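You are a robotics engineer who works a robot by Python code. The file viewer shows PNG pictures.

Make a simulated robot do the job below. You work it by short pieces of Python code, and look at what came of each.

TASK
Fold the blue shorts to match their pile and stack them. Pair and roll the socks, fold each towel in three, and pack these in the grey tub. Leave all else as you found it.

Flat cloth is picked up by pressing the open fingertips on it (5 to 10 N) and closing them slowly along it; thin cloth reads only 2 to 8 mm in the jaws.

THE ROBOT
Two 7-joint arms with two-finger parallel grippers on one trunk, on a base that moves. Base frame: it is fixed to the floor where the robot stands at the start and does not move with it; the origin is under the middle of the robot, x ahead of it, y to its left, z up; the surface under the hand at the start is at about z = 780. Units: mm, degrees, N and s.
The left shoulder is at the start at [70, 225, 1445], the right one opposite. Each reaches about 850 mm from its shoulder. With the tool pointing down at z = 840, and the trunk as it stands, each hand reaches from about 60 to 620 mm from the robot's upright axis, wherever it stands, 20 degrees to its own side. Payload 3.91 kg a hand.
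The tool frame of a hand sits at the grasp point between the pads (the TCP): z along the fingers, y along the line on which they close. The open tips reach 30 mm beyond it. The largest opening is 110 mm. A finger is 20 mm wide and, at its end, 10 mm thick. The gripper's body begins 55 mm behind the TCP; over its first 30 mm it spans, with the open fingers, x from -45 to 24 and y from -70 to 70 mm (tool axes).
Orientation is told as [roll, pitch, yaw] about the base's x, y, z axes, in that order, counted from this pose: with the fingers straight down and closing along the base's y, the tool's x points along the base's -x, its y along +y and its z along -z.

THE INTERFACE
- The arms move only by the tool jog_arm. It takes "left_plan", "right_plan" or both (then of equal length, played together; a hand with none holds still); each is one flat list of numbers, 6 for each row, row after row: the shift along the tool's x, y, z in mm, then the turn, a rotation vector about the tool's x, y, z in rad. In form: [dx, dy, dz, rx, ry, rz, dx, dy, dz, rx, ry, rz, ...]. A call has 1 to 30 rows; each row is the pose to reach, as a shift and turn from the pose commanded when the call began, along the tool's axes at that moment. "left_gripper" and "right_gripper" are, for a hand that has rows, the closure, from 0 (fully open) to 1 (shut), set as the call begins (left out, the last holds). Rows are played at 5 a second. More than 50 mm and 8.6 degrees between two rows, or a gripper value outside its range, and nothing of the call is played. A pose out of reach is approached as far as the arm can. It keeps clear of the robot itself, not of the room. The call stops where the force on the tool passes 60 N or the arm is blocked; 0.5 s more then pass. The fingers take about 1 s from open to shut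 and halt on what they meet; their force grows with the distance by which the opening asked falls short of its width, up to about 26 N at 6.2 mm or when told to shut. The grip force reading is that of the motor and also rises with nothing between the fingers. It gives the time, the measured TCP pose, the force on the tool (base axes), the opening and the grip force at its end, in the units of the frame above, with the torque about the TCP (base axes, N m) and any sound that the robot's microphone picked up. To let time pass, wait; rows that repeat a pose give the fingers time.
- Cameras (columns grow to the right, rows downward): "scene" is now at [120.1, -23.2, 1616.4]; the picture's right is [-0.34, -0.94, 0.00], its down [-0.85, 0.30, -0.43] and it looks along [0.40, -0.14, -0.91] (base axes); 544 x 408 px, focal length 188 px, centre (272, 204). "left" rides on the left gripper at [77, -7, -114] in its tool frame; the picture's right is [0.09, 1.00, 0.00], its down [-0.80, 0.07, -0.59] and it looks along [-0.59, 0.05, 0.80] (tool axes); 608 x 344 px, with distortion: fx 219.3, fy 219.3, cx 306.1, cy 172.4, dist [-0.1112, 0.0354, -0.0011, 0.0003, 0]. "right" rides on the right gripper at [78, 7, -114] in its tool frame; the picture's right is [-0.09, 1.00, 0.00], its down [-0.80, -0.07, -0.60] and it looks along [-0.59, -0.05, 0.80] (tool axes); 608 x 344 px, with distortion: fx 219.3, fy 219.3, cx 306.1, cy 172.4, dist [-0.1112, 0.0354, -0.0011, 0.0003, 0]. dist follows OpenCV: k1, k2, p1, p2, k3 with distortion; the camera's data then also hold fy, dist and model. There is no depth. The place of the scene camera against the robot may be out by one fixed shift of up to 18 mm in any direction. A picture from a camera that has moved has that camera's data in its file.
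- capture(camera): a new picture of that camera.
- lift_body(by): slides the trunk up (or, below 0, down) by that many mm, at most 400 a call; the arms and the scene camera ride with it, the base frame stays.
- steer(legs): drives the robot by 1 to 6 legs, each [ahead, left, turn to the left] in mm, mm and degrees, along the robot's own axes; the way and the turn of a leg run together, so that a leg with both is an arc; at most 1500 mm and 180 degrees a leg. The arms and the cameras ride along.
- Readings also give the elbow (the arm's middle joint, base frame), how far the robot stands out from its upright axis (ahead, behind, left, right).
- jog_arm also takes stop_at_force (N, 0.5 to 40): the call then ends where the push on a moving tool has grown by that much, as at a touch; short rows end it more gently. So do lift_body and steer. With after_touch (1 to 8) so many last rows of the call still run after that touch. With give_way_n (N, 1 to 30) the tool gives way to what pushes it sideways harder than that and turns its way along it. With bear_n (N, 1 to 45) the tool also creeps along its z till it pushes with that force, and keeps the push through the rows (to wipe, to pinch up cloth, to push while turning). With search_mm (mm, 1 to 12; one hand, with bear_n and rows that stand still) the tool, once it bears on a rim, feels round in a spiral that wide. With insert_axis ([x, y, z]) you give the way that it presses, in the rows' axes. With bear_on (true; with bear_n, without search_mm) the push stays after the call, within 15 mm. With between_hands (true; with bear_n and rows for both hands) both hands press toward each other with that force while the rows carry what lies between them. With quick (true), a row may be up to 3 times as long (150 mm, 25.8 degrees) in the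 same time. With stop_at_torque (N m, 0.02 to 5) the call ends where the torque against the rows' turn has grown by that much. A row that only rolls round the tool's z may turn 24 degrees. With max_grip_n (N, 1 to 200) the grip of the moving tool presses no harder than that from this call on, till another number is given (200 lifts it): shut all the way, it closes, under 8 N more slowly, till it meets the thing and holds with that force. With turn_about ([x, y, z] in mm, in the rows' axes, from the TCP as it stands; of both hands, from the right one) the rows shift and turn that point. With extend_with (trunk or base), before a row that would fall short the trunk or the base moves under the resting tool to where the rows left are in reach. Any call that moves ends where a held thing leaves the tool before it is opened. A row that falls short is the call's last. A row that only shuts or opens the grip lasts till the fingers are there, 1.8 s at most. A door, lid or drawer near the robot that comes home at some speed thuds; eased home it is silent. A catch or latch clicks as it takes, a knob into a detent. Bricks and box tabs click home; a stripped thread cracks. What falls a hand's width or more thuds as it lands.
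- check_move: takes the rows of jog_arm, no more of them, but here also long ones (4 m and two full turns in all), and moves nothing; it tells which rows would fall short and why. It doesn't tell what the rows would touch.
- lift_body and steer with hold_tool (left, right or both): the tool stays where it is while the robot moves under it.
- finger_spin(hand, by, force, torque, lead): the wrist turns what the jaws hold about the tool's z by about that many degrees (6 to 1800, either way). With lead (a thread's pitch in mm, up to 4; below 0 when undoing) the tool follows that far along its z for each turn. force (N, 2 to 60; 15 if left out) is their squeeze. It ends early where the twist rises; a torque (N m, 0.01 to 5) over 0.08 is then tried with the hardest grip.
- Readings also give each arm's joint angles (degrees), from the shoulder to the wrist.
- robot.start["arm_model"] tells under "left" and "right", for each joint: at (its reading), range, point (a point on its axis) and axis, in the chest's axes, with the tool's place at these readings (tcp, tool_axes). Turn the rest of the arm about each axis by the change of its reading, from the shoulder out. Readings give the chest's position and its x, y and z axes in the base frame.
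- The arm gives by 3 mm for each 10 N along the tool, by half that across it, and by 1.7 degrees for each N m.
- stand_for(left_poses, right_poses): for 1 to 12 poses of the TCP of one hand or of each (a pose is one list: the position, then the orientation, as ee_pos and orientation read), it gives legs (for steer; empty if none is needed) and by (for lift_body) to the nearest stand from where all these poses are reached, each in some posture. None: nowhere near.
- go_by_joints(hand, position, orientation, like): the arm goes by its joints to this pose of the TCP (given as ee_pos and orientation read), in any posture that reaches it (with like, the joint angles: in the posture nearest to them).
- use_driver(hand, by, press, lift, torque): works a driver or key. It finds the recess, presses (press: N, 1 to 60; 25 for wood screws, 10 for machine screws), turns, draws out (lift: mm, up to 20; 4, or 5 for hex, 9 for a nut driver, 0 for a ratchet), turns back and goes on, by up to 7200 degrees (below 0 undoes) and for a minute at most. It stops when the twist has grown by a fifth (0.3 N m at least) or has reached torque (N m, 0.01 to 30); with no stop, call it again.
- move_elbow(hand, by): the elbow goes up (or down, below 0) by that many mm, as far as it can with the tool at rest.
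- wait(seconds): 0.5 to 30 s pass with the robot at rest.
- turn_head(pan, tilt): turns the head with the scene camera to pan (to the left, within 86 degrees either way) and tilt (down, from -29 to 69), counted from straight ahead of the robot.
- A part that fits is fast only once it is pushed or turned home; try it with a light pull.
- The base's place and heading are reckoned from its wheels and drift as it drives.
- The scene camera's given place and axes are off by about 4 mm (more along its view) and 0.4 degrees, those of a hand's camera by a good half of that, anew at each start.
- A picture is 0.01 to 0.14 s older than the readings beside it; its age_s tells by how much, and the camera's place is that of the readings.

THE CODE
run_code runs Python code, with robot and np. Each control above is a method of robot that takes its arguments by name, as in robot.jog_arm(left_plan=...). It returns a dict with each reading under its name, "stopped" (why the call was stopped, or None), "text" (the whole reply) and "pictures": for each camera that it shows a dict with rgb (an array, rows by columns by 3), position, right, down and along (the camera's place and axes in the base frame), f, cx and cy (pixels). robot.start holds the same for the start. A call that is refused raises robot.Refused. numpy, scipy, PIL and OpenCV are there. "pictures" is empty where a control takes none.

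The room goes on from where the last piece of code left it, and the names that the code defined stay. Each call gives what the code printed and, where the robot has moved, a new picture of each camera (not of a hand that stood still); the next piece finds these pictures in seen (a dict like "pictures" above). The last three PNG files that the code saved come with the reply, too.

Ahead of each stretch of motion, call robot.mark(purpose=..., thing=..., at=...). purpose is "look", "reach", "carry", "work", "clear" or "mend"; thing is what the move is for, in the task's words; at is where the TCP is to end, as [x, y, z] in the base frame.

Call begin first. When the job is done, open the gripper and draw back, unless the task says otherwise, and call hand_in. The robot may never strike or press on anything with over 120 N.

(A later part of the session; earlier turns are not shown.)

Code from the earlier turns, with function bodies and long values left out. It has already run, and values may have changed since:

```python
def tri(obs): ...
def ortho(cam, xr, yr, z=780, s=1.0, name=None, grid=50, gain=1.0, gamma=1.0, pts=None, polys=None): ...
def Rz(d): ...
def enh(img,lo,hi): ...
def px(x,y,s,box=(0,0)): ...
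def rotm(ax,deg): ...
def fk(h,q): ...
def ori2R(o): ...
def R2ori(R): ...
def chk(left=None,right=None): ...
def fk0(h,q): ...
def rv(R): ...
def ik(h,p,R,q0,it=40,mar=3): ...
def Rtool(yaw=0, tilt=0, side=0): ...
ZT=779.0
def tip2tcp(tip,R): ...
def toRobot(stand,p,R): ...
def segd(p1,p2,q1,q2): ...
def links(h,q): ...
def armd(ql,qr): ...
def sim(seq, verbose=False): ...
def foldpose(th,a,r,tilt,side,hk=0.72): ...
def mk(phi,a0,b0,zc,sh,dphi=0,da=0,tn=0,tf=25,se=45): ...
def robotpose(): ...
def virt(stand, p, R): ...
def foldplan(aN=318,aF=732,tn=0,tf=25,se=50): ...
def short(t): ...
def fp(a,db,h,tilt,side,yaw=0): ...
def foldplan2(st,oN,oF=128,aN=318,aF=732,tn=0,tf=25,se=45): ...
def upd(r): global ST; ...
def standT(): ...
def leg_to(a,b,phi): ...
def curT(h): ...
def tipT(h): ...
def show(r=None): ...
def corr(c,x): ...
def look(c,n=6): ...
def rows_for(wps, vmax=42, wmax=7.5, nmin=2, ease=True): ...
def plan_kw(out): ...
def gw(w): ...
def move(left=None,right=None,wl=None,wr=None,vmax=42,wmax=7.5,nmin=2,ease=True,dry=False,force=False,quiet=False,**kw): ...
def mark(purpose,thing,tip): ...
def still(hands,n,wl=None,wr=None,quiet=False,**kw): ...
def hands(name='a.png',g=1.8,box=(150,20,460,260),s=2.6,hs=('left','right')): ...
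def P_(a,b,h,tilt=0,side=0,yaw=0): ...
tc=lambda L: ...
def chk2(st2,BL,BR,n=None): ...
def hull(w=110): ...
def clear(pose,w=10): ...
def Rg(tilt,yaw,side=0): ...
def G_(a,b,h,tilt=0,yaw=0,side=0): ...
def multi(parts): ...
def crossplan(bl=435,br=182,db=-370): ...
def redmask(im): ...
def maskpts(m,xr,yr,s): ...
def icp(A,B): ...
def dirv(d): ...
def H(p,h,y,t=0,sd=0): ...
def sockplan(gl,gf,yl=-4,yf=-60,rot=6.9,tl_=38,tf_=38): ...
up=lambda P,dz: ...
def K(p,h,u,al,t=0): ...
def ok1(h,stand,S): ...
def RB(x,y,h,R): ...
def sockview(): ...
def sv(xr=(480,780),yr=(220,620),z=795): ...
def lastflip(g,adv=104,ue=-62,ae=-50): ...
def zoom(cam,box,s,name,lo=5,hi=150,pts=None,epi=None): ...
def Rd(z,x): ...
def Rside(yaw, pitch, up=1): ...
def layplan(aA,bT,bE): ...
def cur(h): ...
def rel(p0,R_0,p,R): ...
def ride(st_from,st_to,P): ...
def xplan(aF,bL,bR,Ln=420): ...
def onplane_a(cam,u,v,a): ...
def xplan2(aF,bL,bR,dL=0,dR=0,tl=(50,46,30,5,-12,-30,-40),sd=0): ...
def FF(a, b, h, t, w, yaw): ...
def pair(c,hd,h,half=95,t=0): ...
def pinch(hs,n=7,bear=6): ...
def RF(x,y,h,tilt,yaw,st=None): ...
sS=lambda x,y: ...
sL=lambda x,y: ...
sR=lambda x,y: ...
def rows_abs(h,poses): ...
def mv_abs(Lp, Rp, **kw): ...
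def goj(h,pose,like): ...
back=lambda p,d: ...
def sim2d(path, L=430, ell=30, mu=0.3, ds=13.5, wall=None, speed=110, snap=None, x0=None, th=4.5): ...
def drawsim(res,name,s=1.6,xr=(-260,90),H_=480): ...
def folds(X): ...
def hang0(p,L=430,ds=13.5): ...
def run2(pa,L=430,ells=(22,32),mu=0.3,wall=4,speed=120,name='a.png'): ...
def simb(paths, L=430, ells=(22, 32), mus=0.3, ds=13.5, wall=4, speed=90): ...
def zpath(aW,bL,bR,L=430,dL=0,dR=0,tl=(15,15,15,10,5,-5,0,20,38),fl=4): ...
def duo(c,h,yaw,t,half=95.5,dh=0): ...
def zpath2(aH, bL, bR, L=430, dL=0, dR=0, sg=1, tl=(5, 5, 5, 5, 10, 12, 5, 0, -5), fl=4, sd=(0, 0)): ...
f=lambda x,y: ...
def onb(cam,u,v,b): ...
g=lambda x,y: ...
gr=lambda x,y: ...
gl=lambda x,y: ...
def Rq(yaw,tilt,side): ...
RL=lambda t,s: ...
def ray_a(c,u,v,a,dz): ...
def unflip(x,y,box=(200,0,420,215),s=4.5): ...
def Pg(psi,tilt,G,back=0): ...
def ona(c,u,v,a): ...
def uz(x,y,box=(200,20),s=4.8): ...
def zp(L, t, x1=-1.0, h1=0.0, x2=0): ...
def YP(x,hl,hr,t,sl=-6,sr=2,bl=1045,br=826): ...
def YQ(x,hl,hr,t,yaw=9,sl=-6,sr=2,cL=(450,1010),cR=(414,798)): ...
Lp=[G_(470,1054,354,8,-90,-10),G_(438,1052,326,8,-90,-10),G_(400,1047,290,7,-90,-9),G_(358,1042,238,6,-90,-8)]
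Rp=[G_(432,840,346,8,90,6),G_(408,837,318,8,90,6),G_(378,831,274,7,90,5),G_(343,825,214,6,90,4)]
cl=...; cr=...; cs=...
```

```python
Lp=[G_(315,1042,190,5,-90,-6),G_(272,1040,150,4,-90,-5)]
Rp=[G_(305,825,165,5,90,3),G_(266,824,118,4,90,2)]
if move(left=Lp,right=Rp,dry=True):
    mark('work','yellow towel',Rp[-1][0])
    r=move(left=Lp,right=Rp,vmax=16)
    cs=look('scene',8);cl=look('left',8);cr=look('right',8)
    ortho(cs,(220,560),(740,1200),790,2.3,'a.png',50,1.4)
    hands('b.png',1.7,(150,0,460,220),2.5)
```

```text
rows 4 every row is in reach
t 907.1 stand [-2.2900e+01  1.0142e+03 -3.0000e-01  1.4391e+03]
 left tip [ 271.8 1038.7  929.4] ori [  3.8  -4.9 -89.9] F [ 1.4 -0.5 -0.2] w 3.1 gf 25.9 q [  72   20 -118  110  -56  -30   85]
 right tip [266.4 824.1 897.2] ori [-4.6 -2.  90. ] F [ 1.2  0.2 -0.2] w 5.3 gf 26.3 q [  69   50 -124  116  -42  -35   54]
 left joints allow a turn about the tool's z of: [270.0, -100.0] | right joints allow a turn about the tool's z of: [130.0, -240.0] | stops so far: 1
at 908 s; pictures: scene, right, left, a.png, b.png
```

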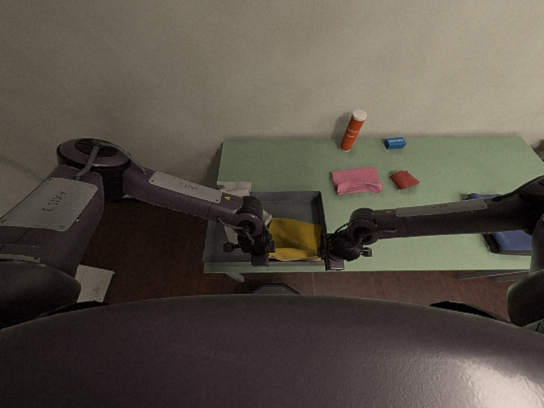

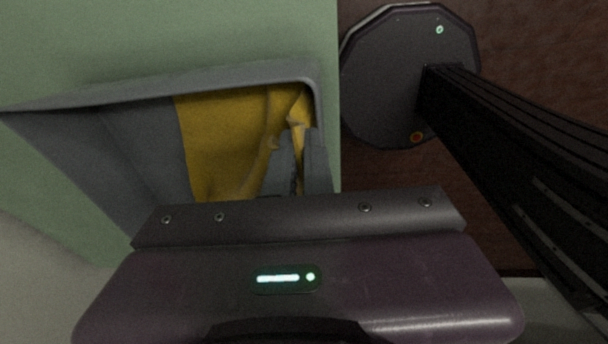

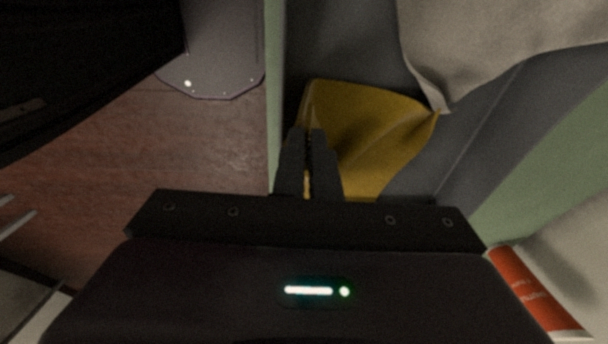

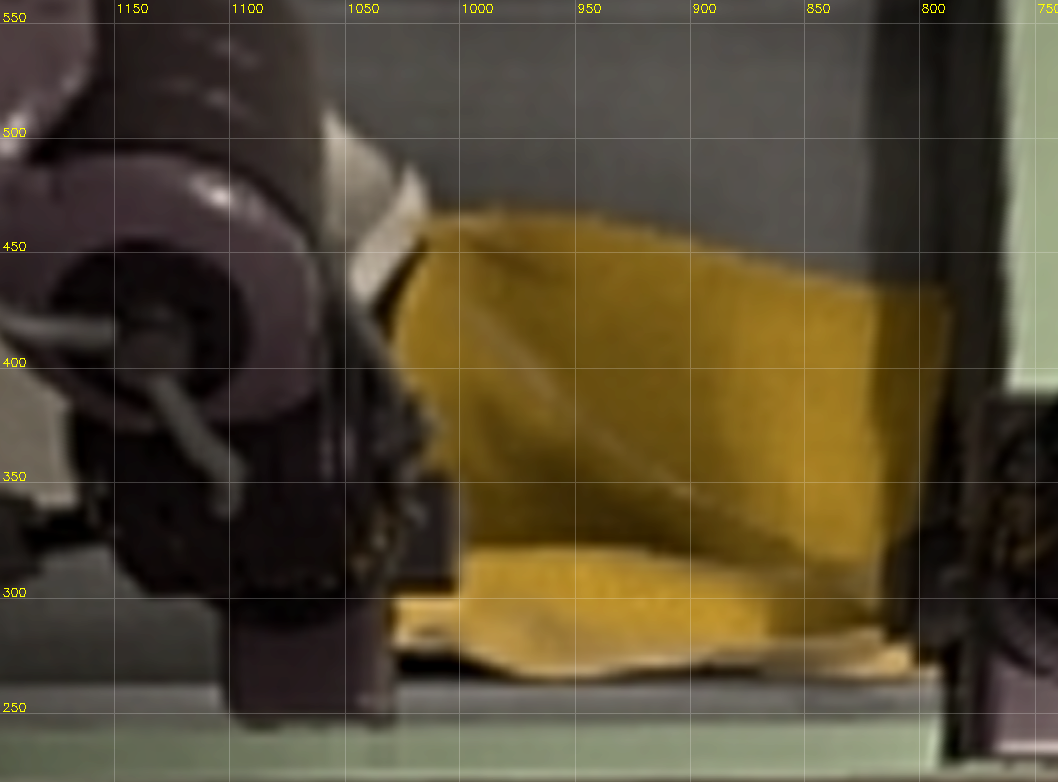

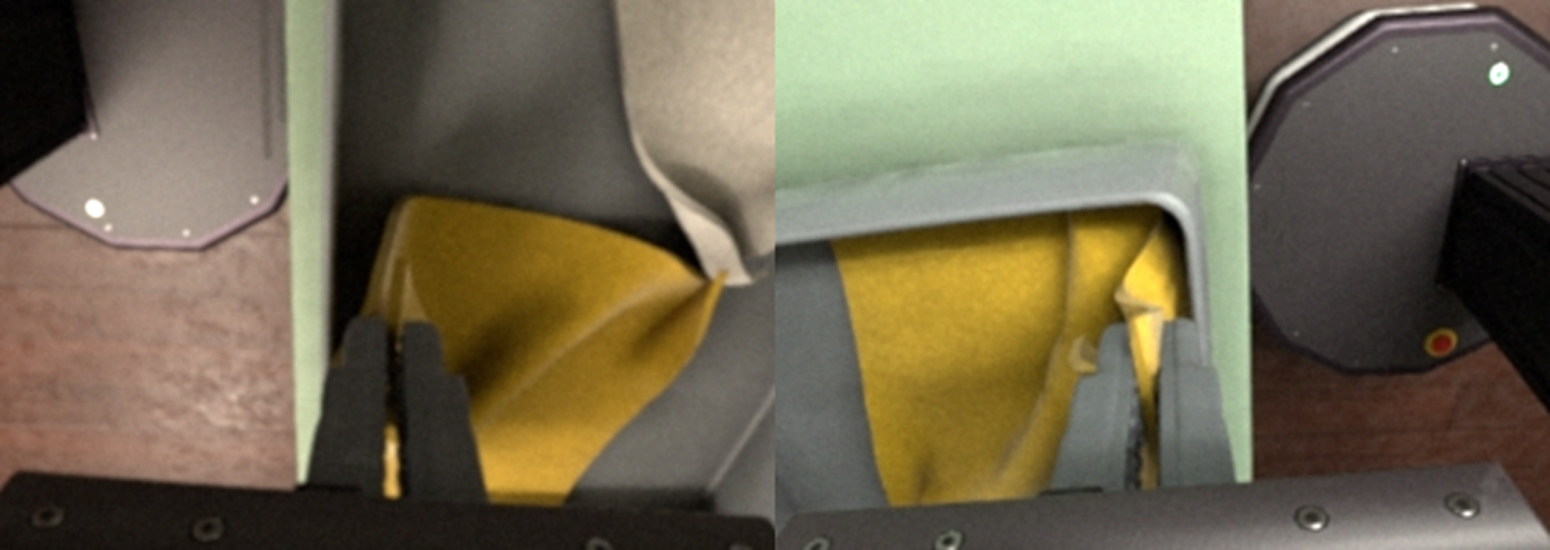

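```python
Lp=[([222,1088,ZT+150],Rz(-3)@Rg(8,-90,-5))]
Rp=[([238,872,ZT+128],Rz(-3)@Rg(6,90,2))]
if move(left=Lp,right=Rp,dry=True):
    mark('work','yellow towel',Lp[-1][0])
    r=move(left=Lp,right=Rp,vmax=12)
    cs=look('scene',8);cl=look('left',8);cr=look('right',8)
    ortho(cs,(200,560),(740,1200),790,2.3,'a.png',50,1.4)
    hands('b.png',1.7,(130,0,480,220),2.2)
```

```text
rows 3 every row is in reach
t 910.3 stand [-2.2900e+01  1.0142e+03 -3.0000e-01  1.4385e+03]
 left tip [ 221.7 1087.8  928.2] ori [  7.9  -5.1 -93.7] F [-0.1  0.9 -2.1] w 3.1 gf 25.6 q [  72   27 -127  122  -49  -44   80]
 right tip [238.1 872.4 907.6] ori [-5.6 -2.1 87.3] F [ 1.7 -0.9 -0.6] w 5.3 gf 26.0 q [  65   43 -121  119  -48  -43   68]
 left joints allow a turn about the tool's z of: [270.0, -300.0] | right joints allow a turn about the tool's z of: [300.0, -250.0] | stops so far: 1
at 910 s; pictures: scene, right, left, a.png, b.png
```

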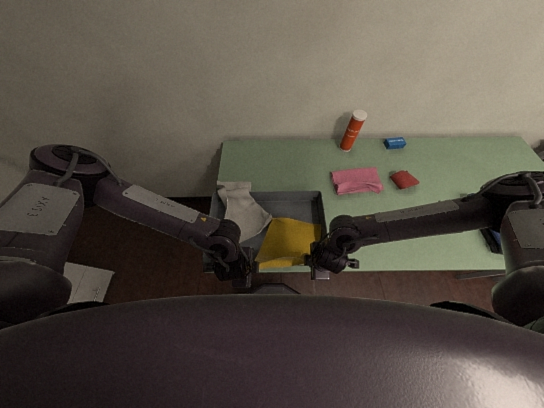

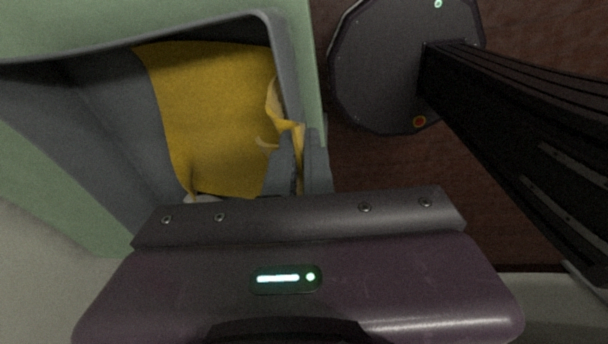

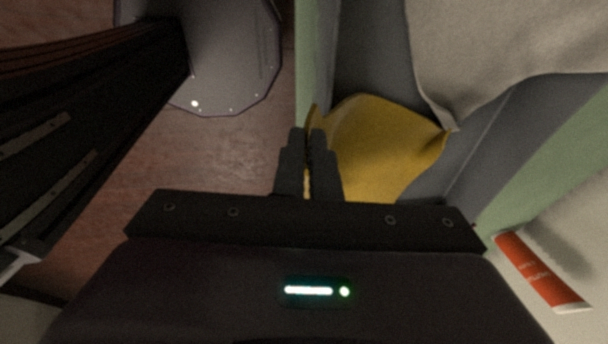

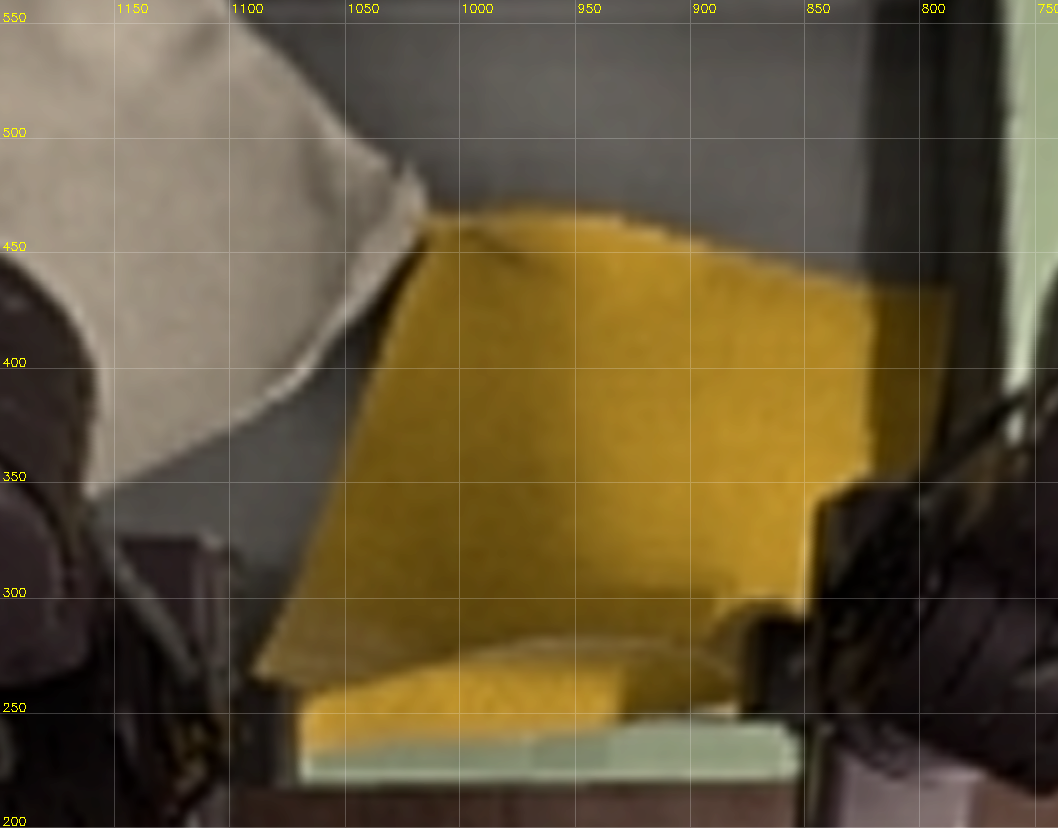

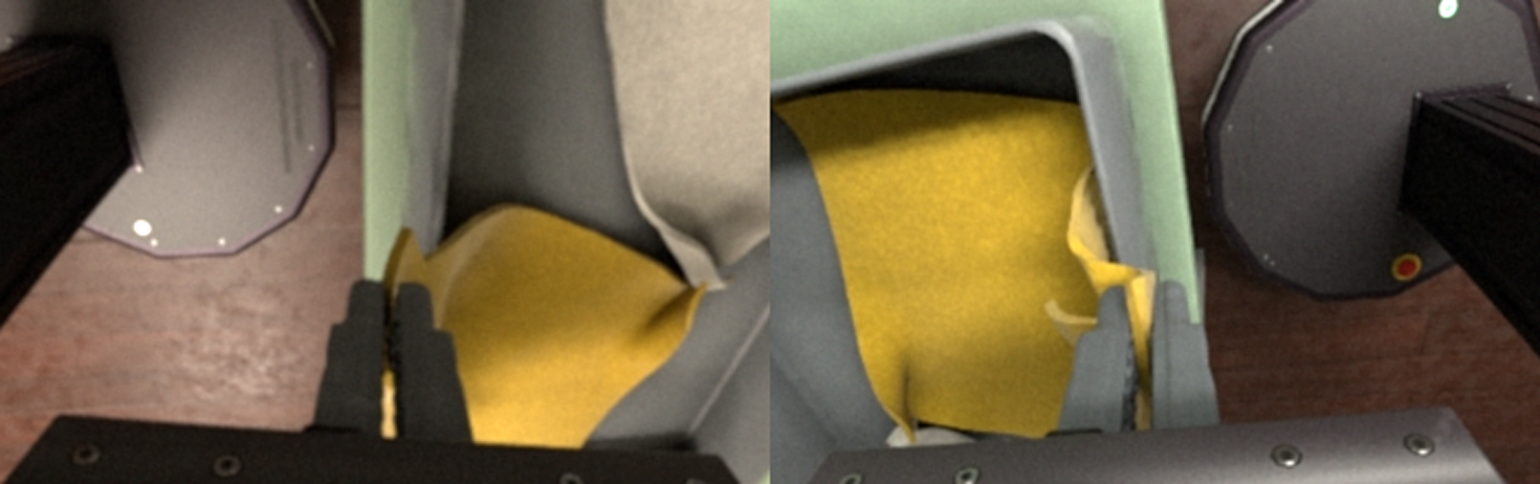

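```python
kw=dict(cL=(478,1004),cR=(430,797),yaw=13)
W=[YQ(-200,180,156,5,**kw),YQ(-165,212,188,4,**kw),YQ(-130,240,216,3,**kw)]
Lp=[w[0] for w in W];Rp=[w[1] for w in W];print(np.round([p[0] for p in Lp+Rp]))
if move(left=Lp,right=Rp,dry=True):
    mark('work','yellow towel',Lp[-1][0])
    r=move(left=Lp,right=Rp,vmax=14)
    cs=look('scene',8);cl=look('left',8);cr=look('right',8)
    zoom(cs,(240,195,350,265),9,'a.png',5,190)
    hands('b.png',1.7,(150,0,460,220),2.5)
```

```text
[[ 283. 1049.  959.]
 [ 317. 1041.  991.]
 [ 351. 1033. 1019.]
 [ 235.  842.  935.]
 [ 269.  834.  967.]
 [ 303.  826.  995.]]
rows 6 every row is in reach
t 914.4 stand [-2.2900e+01  1.0142e+03 -3.0000e-01  1.4387e+03]
 left tip [ 351.6 1032.8 1019.6] ori [   3.4   -6.1 -103.4] F [-0.5 -0.8 -3.5] w 3.1 gf 25.9 q [  87   22 -112  109  -62  -12   71]
 right tip [303.9 826.8 994.7] ori [-3.4 -1.6 77.2] F [ 1.2 -1.1 -3.9] w 5.3 gf 26.5 q [  78   54 -111  125  -65  -26   80]
 left joints allow a turn about the tool's z of: [260.0, -110.0] | right joints allow a turn about the tool's z of: [90.0, -260.0] | stops so far: 1
at 915 s; pictures: scene, right, left, a.png, b.png
```

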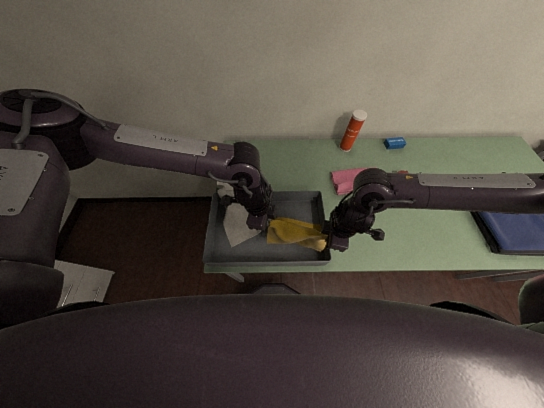

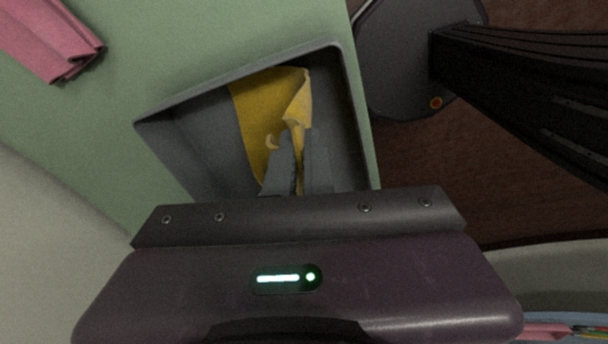

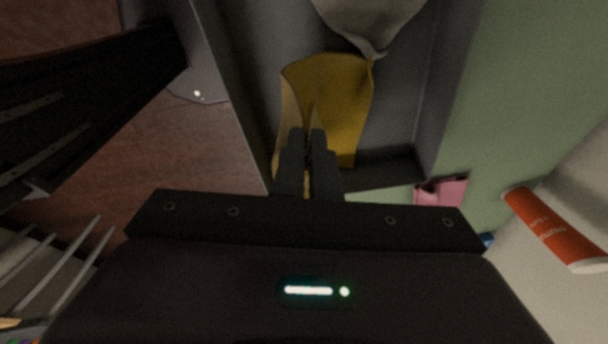

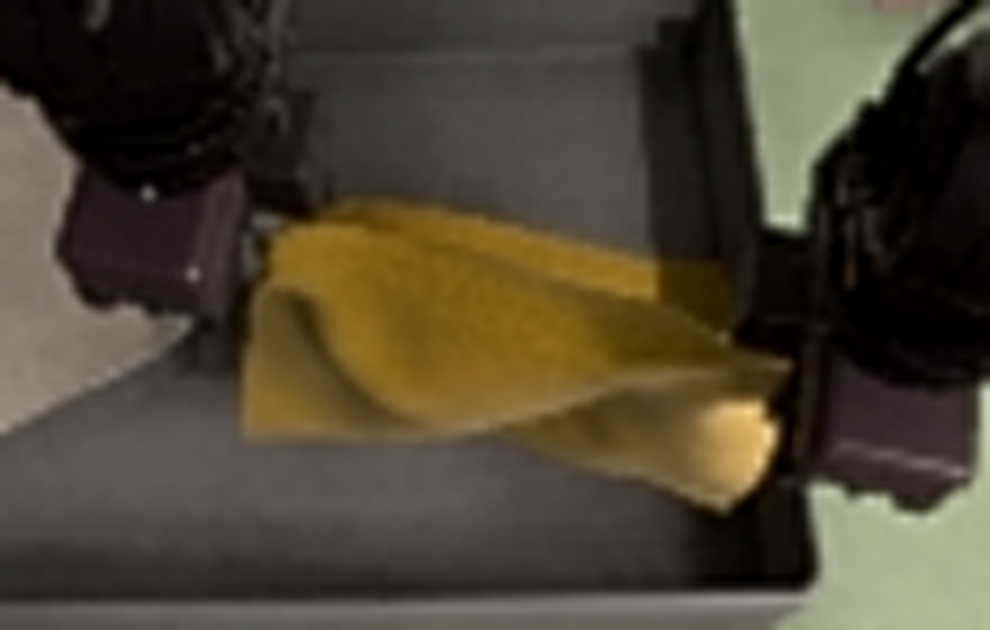

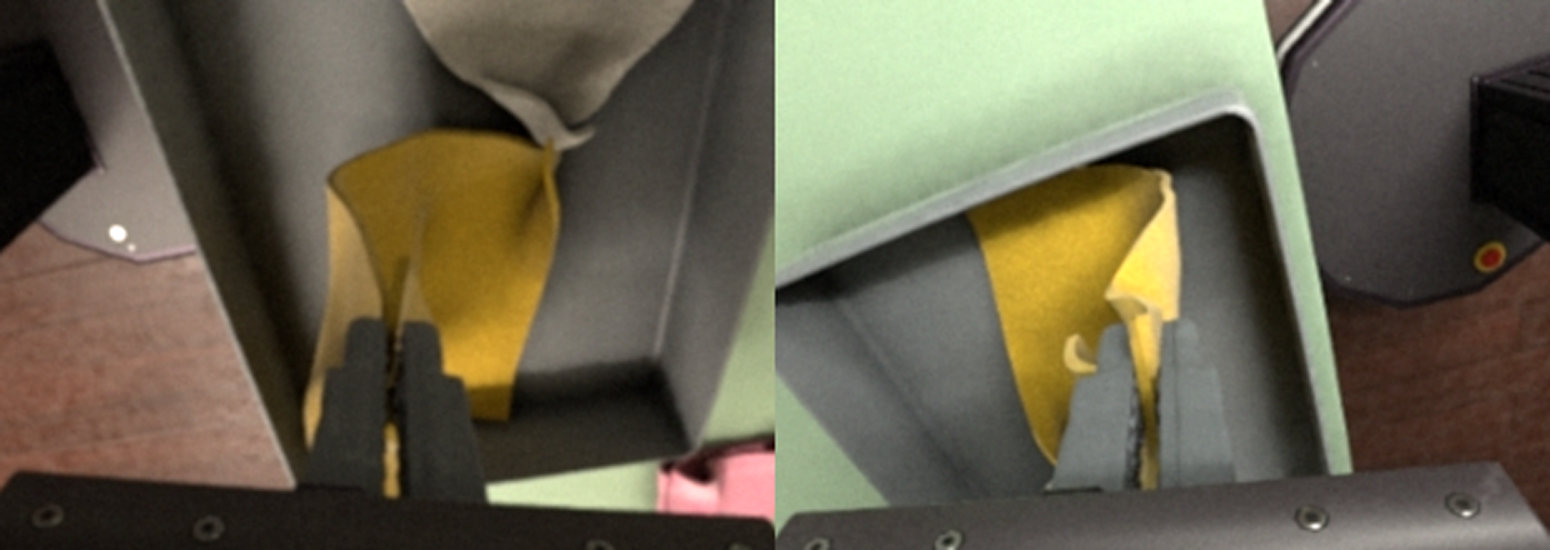

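```python
Lp=[([353,1058,ZT+243],Rz(-10)@Rg(3,-90,-8))];Rp=[([308,840,ZT+202],Rz(-10)@Rg(3,90,2))]
print(np.linalg.norm(np.subtract(Lp[0][0],Rp[0][0])))
r=move(left=Lp,right=Rp,vmax=8)
cs=look('scene',8);cl=look('left',8);cr=look('right',8)
zoom(cs,(240,195,350,265),9,'a.png',5,190)
hands('b.png',1.7,(150,0,460,220),2.5)
```

```text
226.34045153264142
t 916.2 stand [-2.2900e+01  1.0142e+03 -3.0000e-01  1.4390e+03]
 left tip [ 352.7 1058.4 1021.4] ori [   2.7   -7.8 -100.7] F [-0.8 -0.1 -1.5] w 3.1 gf 25.8 q [  87   29 -112  112  -60  -11   70]
 right tip [307.5 840.3 980.9] ori [-2.9 -2.4 79.7] F [ 2.4 -2.2 -0.7] w 5.3 gf 25.9 q [  77   51 -113  122  -62  -26   76]
 left joints allow a turn about the tool's z of: [260.0, -110.0] | right joints allow a turn about the tool's z of: [100.0, -260.0] | stops so far: 1
at 918 s; pictures: scene, right, left, a.png, b.png
```

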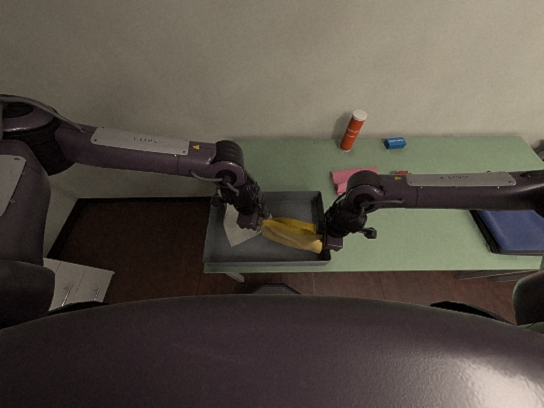

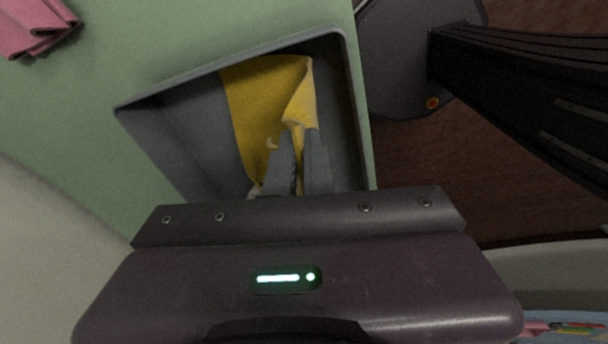

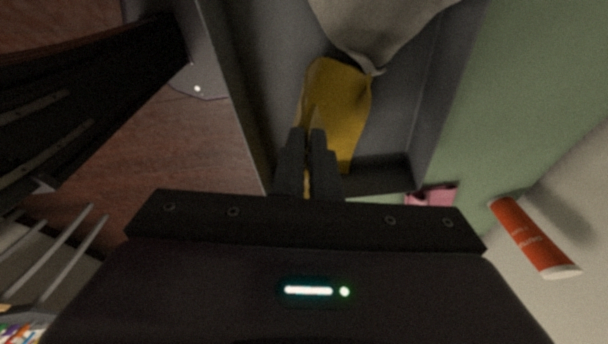

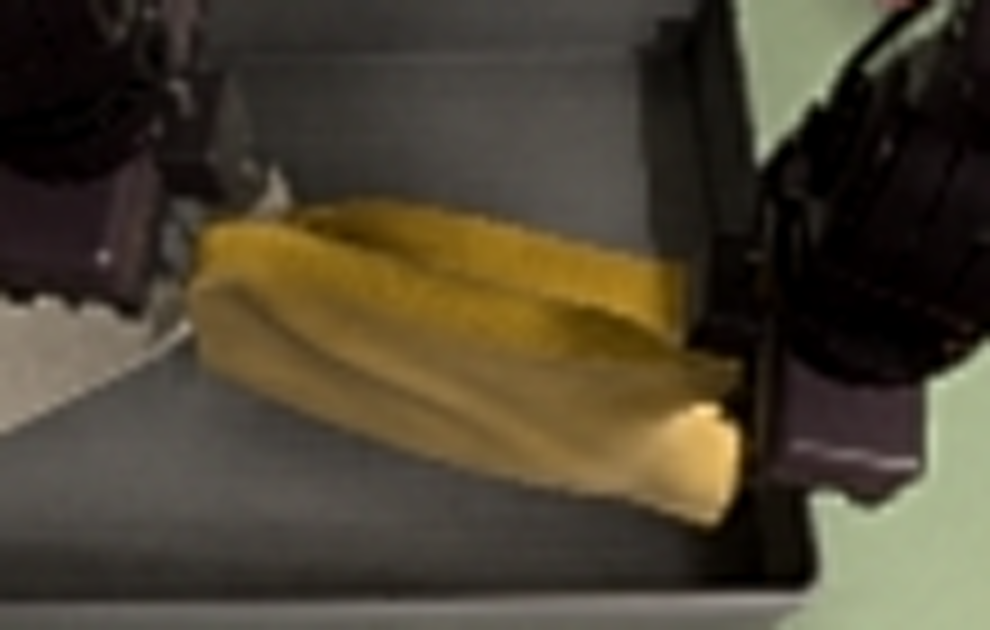

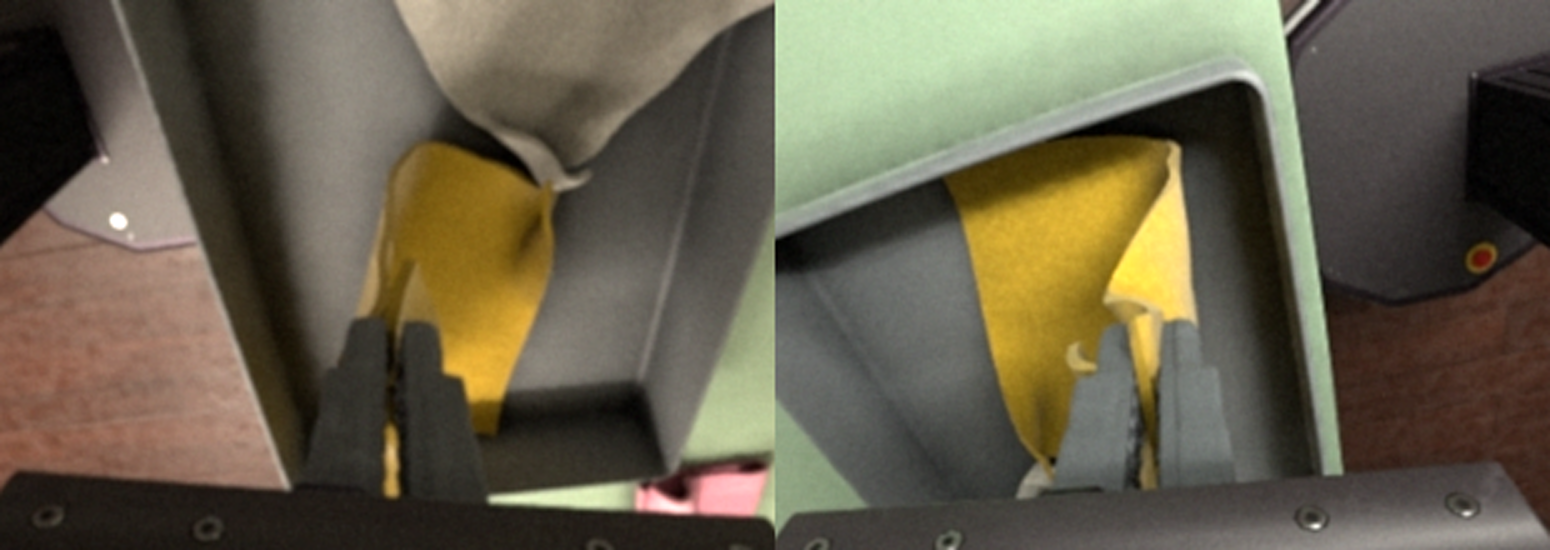

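```python
kw=dict(cL=(353,1058),cR=(307,842),yaw=12)
W=[YQ(10,212,180,3,**kw),YQ(44,188,158,1,**kw),YQ(122,130,102,-4,sl=-4,sr=0,**kw),YQ(132,110,84,0,sl=-4,sr=0,**kw)]
Lp=[w[0] for w in W];Rp=[w[1] for w in W];print(np.round([p[0] for p in Lp+Rp]))
if move(left=Lp,right=Rp,dry=True):
    mark('work','yellow towel',Rp[-1][0])
    r=move(left=Lp,right=Rp,vmax=14)
    cs=look('scene',8);cl=look('left',8);cr=look('right',8)
    ortho(cs,(220,560),(740,1200),790,2.3,'a.png',50,1.4)
    hands('b.png',1.7,(130,0,480,220),2.2)
```

```text
[[ 363. 1056.  991.]
 [ 396. 1049.  967.]
 [ 472. 1033.  909.]
 [ 482. 1031.  889.]
 [ 317.  840.  959.]
 [ 350.  833.  937.]
 [ 426.  817.  881.]
 [ 436.  815.  863.]]
rows 6 every row is in reach
t 921.6 stand [-2.2900e+01  1.0142e+03 -3.0000e-01  1.4395e+03]
 left tip [ 482.5 1031.1  889.6] ori [   0.    -3.9 -101.6] F [ 2.3  0.  -1.4] w 3.1 gf 25.7 q [  74    3 -119   57  -53    4   47]
 right tip [435.6 814.1 862.6] ori [ 0.4  0.2 78.3] F [ 0.6 -0.3 -0.1] w 5.3 gf 25.7 q [  69   32 -114   76  -52  -10   56]
 left joints allow a turn about the tool's z of: [240.0, -230.0] | right joints allow a turn about the tool's z of: [290.0, -240.0] | stops so far: 1
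at 922 s; pictures: scene, right, left, a.png, b.png
```

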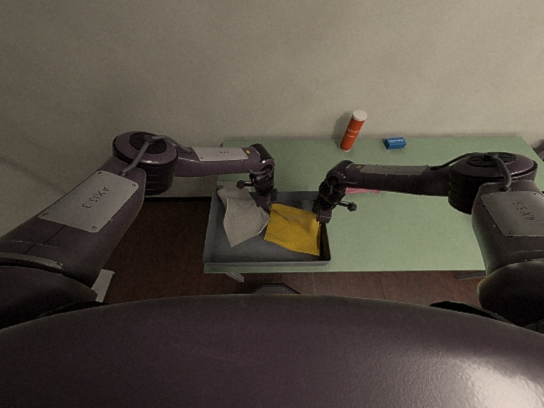

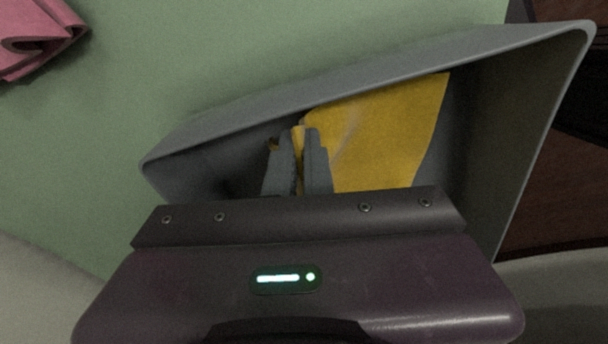

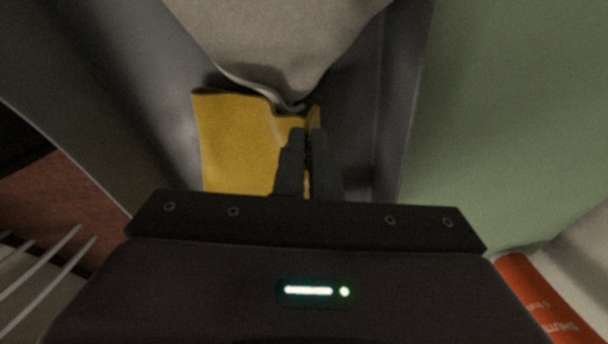

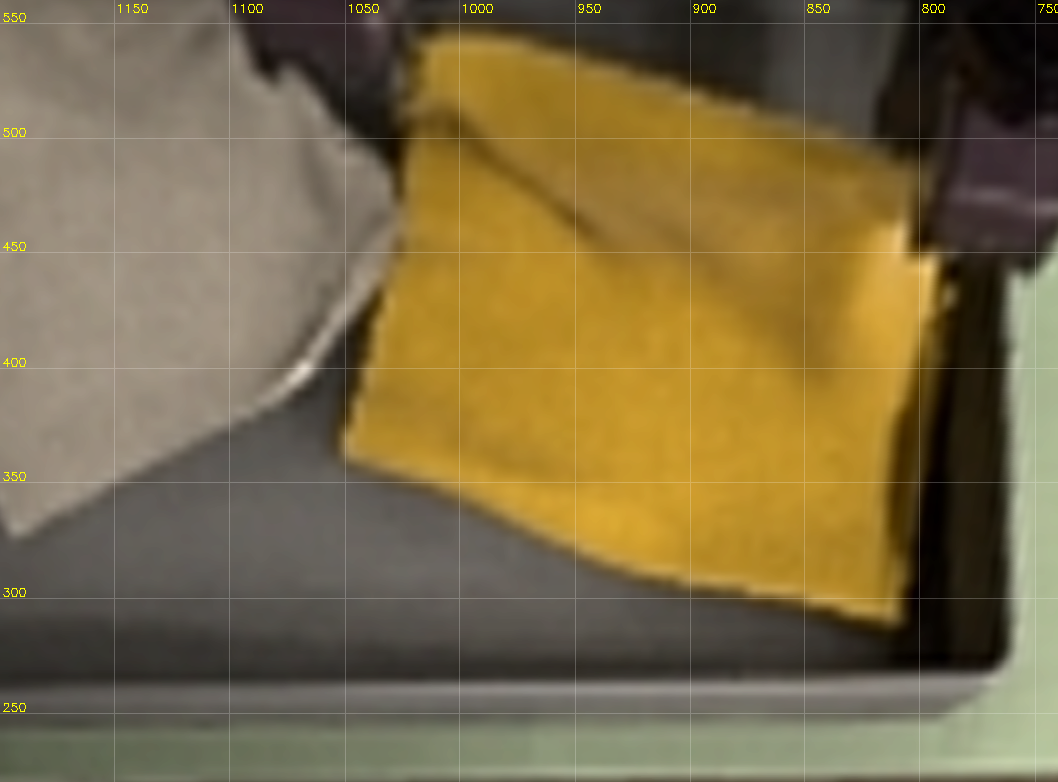

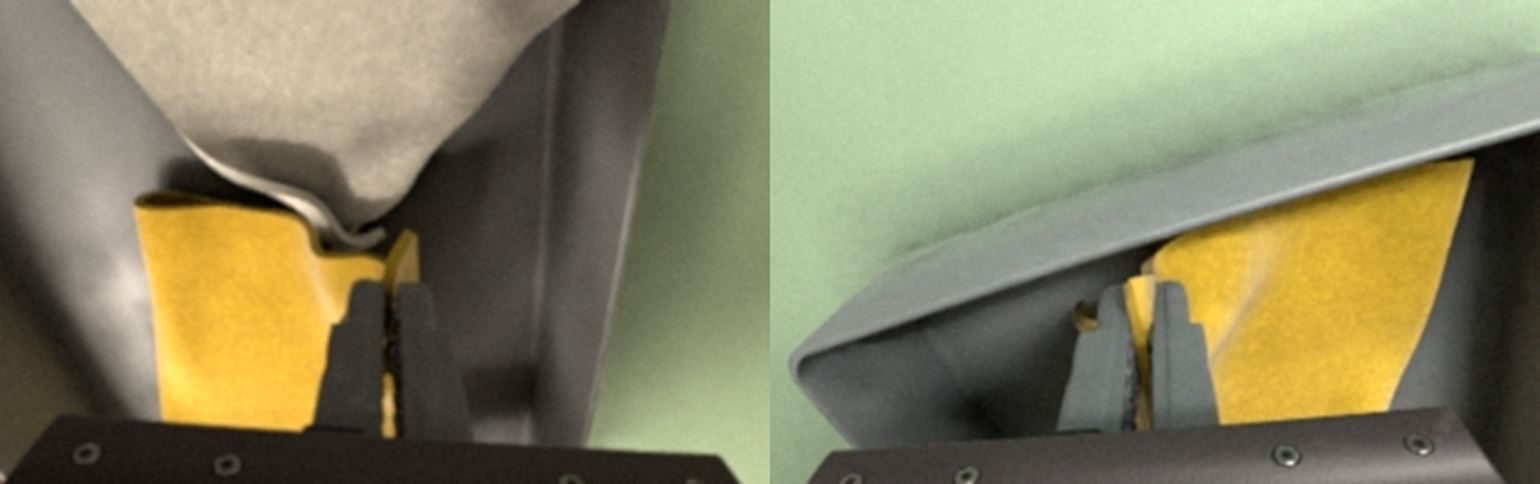

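```python
def YY(l,r,tl,tr): return ([l[0],l[1],ZT+l[2]],Rz(-12)@Rg(tl,-90,-2)),([r[0],r[1],ZT+r[2]],Rz(-12)@Rg(tr,90,-2))
W=[YY((455,1030,96),(408,812,86),8,6),YY((415,1031,64),(368,813,58),14,8),YY((384,1033,32),(336,814,30),14,5)]
Lp=[w[0] for w in W];Rp=[w[1] for w in W]
def tubclr(pose,w=10):
    tip,R=pose;b_,f_=hull(w);p=tip2tcp(np.array(tip,float),R);B=b_@R.T+p
    pts=[B[i]+(B[j]-B[i])*t for grp in (range(0,12),range(12,20)) for i in grp for j in grp if i<j for t in np.linspace(0,1,11)]
    P=np.array(pts);ins=np.minimum.reduce([P[:,0]-262,558-P[:,0],P[:,1]-792,1278-P[:,1]])
    out=np.maximum.reduce([250-P[:,0],P[:,0]-570,782-P[:,1],P[:,1]-1292])
    hz=np.maximum(np.maximum(ins,out),0);return round(float(np.maximum(hz,P[:,2]-(ZT+98)).min()),1)
print([tubclr(p) for p in Lp+Rp])
if move(left=Lp,right=Rp,dry=True) and min(tubclr(p) for p in Lp+Rp)>4:
    mark('work','yellow towel',Rp[-1][0])
    r=move(left=Lp,right=Rp,vmax=14)
    cs=look('scene',8);cl=look('left',8);cr=look('right',8)
    ortho(cs,(220,560),(740,1200),795,2.3,'a.png',50,1.4)
    hands('b.png',1.7,(130,0,480,220),2.2)
```

```text
[85.2, 53.2, 21.5, 64.3, 33.5, 9.0]
rows 5 every row is in reach
t 924.6 stand [-2.2900e+01  1.0142e+03 -3.0000e-01  1.4392e+03]
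 left tip [ 382.6 1033.4  810.9] ori [  13.7   -2.1 -102.6] F [-1.   0.7 -2.1] w 3.1 gf 26.1 q [  63   11 -125   77  -34  -28   51]
 right tip [336.2 813.9 808.4] ori [-5.   2.  77.8] F [ 3.8 -0.4  0. ] w 5.3 gf 26.1 q [  60   36 -120   88  -40  -28   60]
 left joints allow a turn about the tool's z of: [240.0, -270.0] | right joints allow a turn about the tool's z of: [280.0, -250.0] | stops so far: 1
at 925 s; pictures: scene, right, left, a.png, b.png
```

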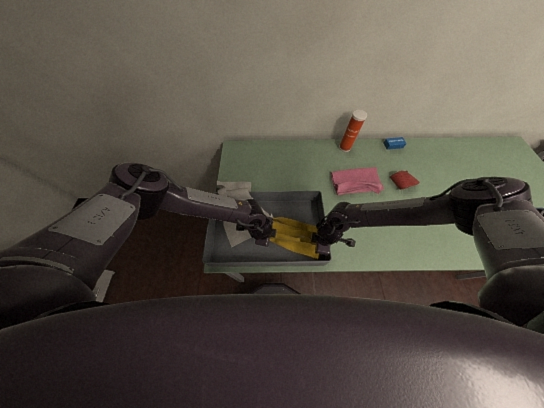

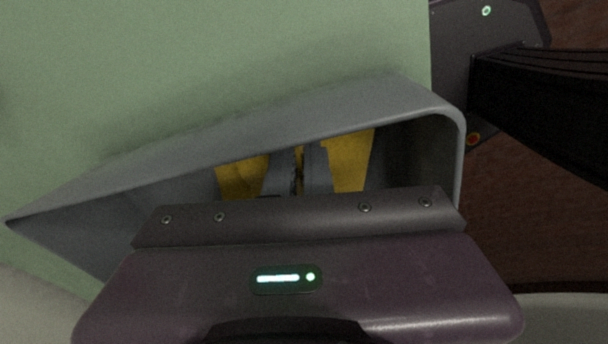

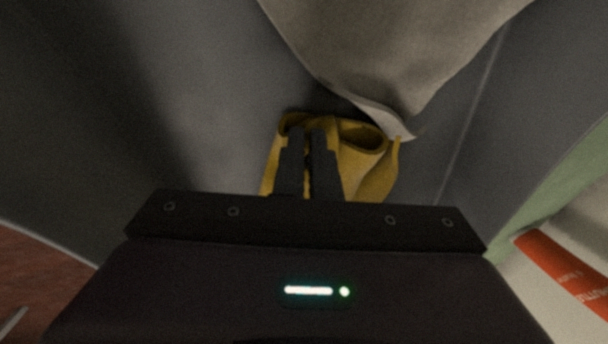

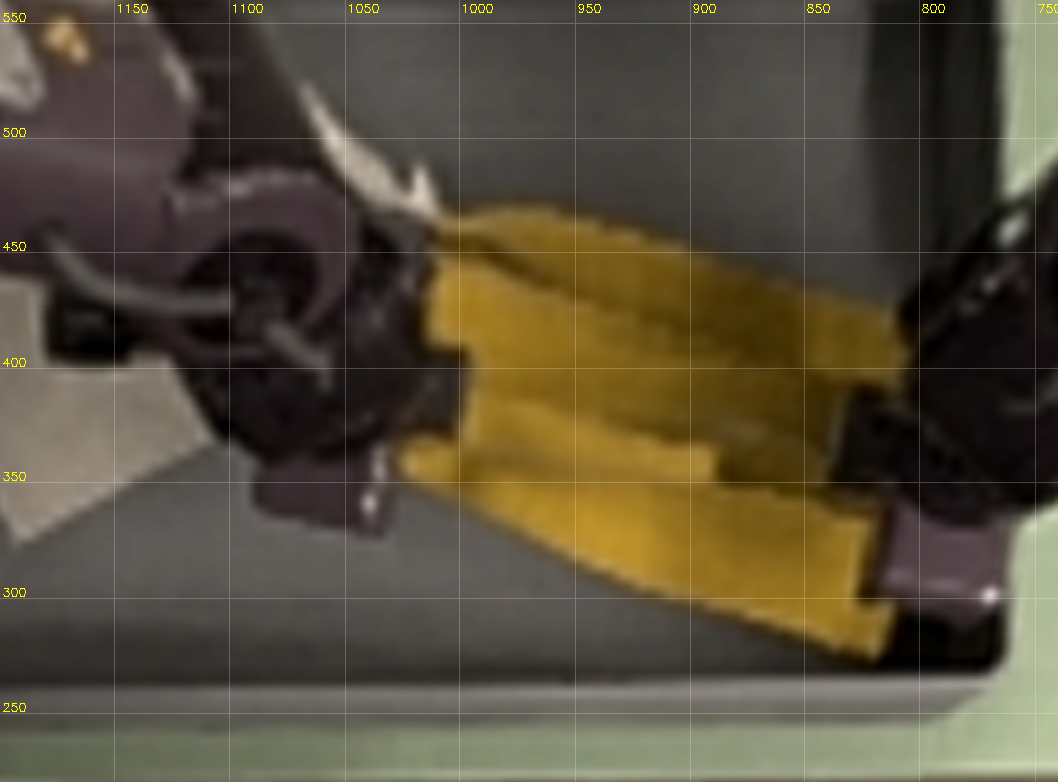

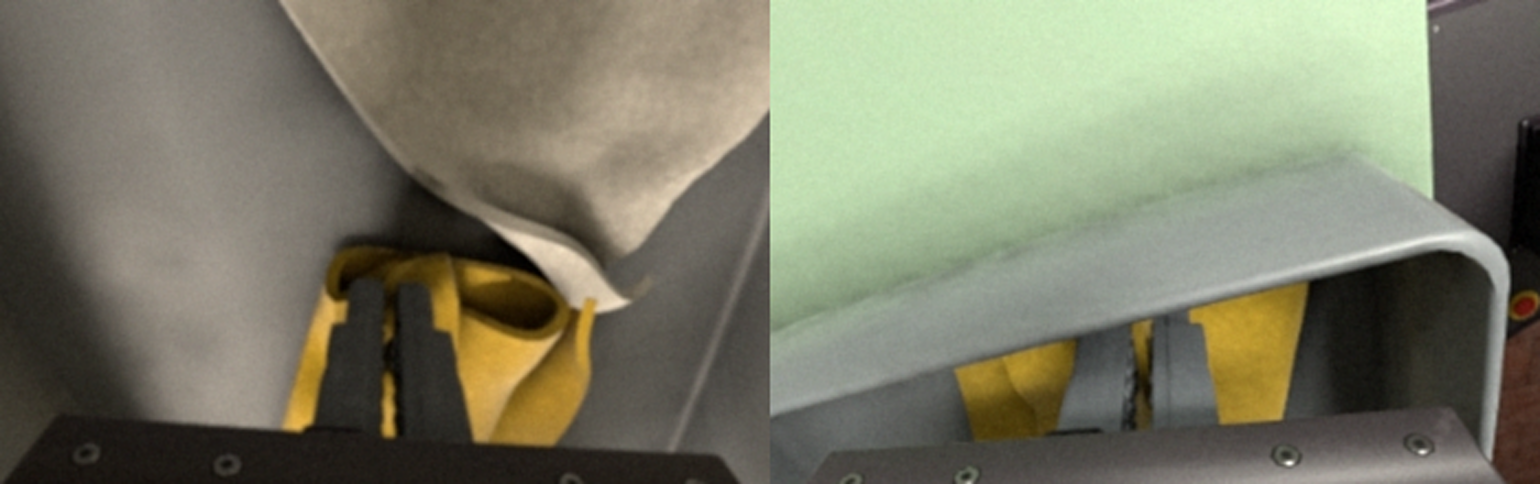

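```python
W=[YY((425,1035,80),(380,816,70),8,5),YY((440,1040,150),(396,822,122),0,0),YY((392,1052,222),(348,835,190),2,2),YY((380,1054,230),(335,837,198),3,3)]
Lp=[w[0] for w in W];Rp=[w[1] for w in W]
print([round(np.linalg.norm(np.subtract(l[0],r_[0]))) for l,r_ in zip(Lp,Rp)])
mark('mend','yellow towel',Rp[-1][0])
r=move(left=Lp,right=Rp,vmax=18)
cs=look('scene',8);cl=look('left',8);cr=look('right',8)
zoom(cs,(240,195,350,265),9,'a.png',5,190)
hands('b.png',1.7,(150,0,460,220),2.5)
```

```text
[224, 224, 224, 224]
t 928.1 stand [-2.2900e+01  1.0142e+03 -3.0000e-01  1.4399e+03]
 left tip [ 380.1 1055.1 1009.4] ori [   3.4   -2.2 -102.2] F [-0.7 -0.3 -1.7] w 3.1 gf 25.7 q [  84   23 -109  104  -67  -13   67]
 right tip [335.  837.6 977. ] ori [-2.8  2.2 77.9] F [ 2.2 -1.1 -3. ] w 5.3 gf 25.9 q [  78   44 -111  115  -68  -23   80]
 left joints allow a turn about the tool's z of: [260.0, -110.0] | right joints allow a turn about the tool's z of: [90.0, -260.0] | stops so far: 1
at 929 s; pictures: scene, right, left, a.png, b.png
```

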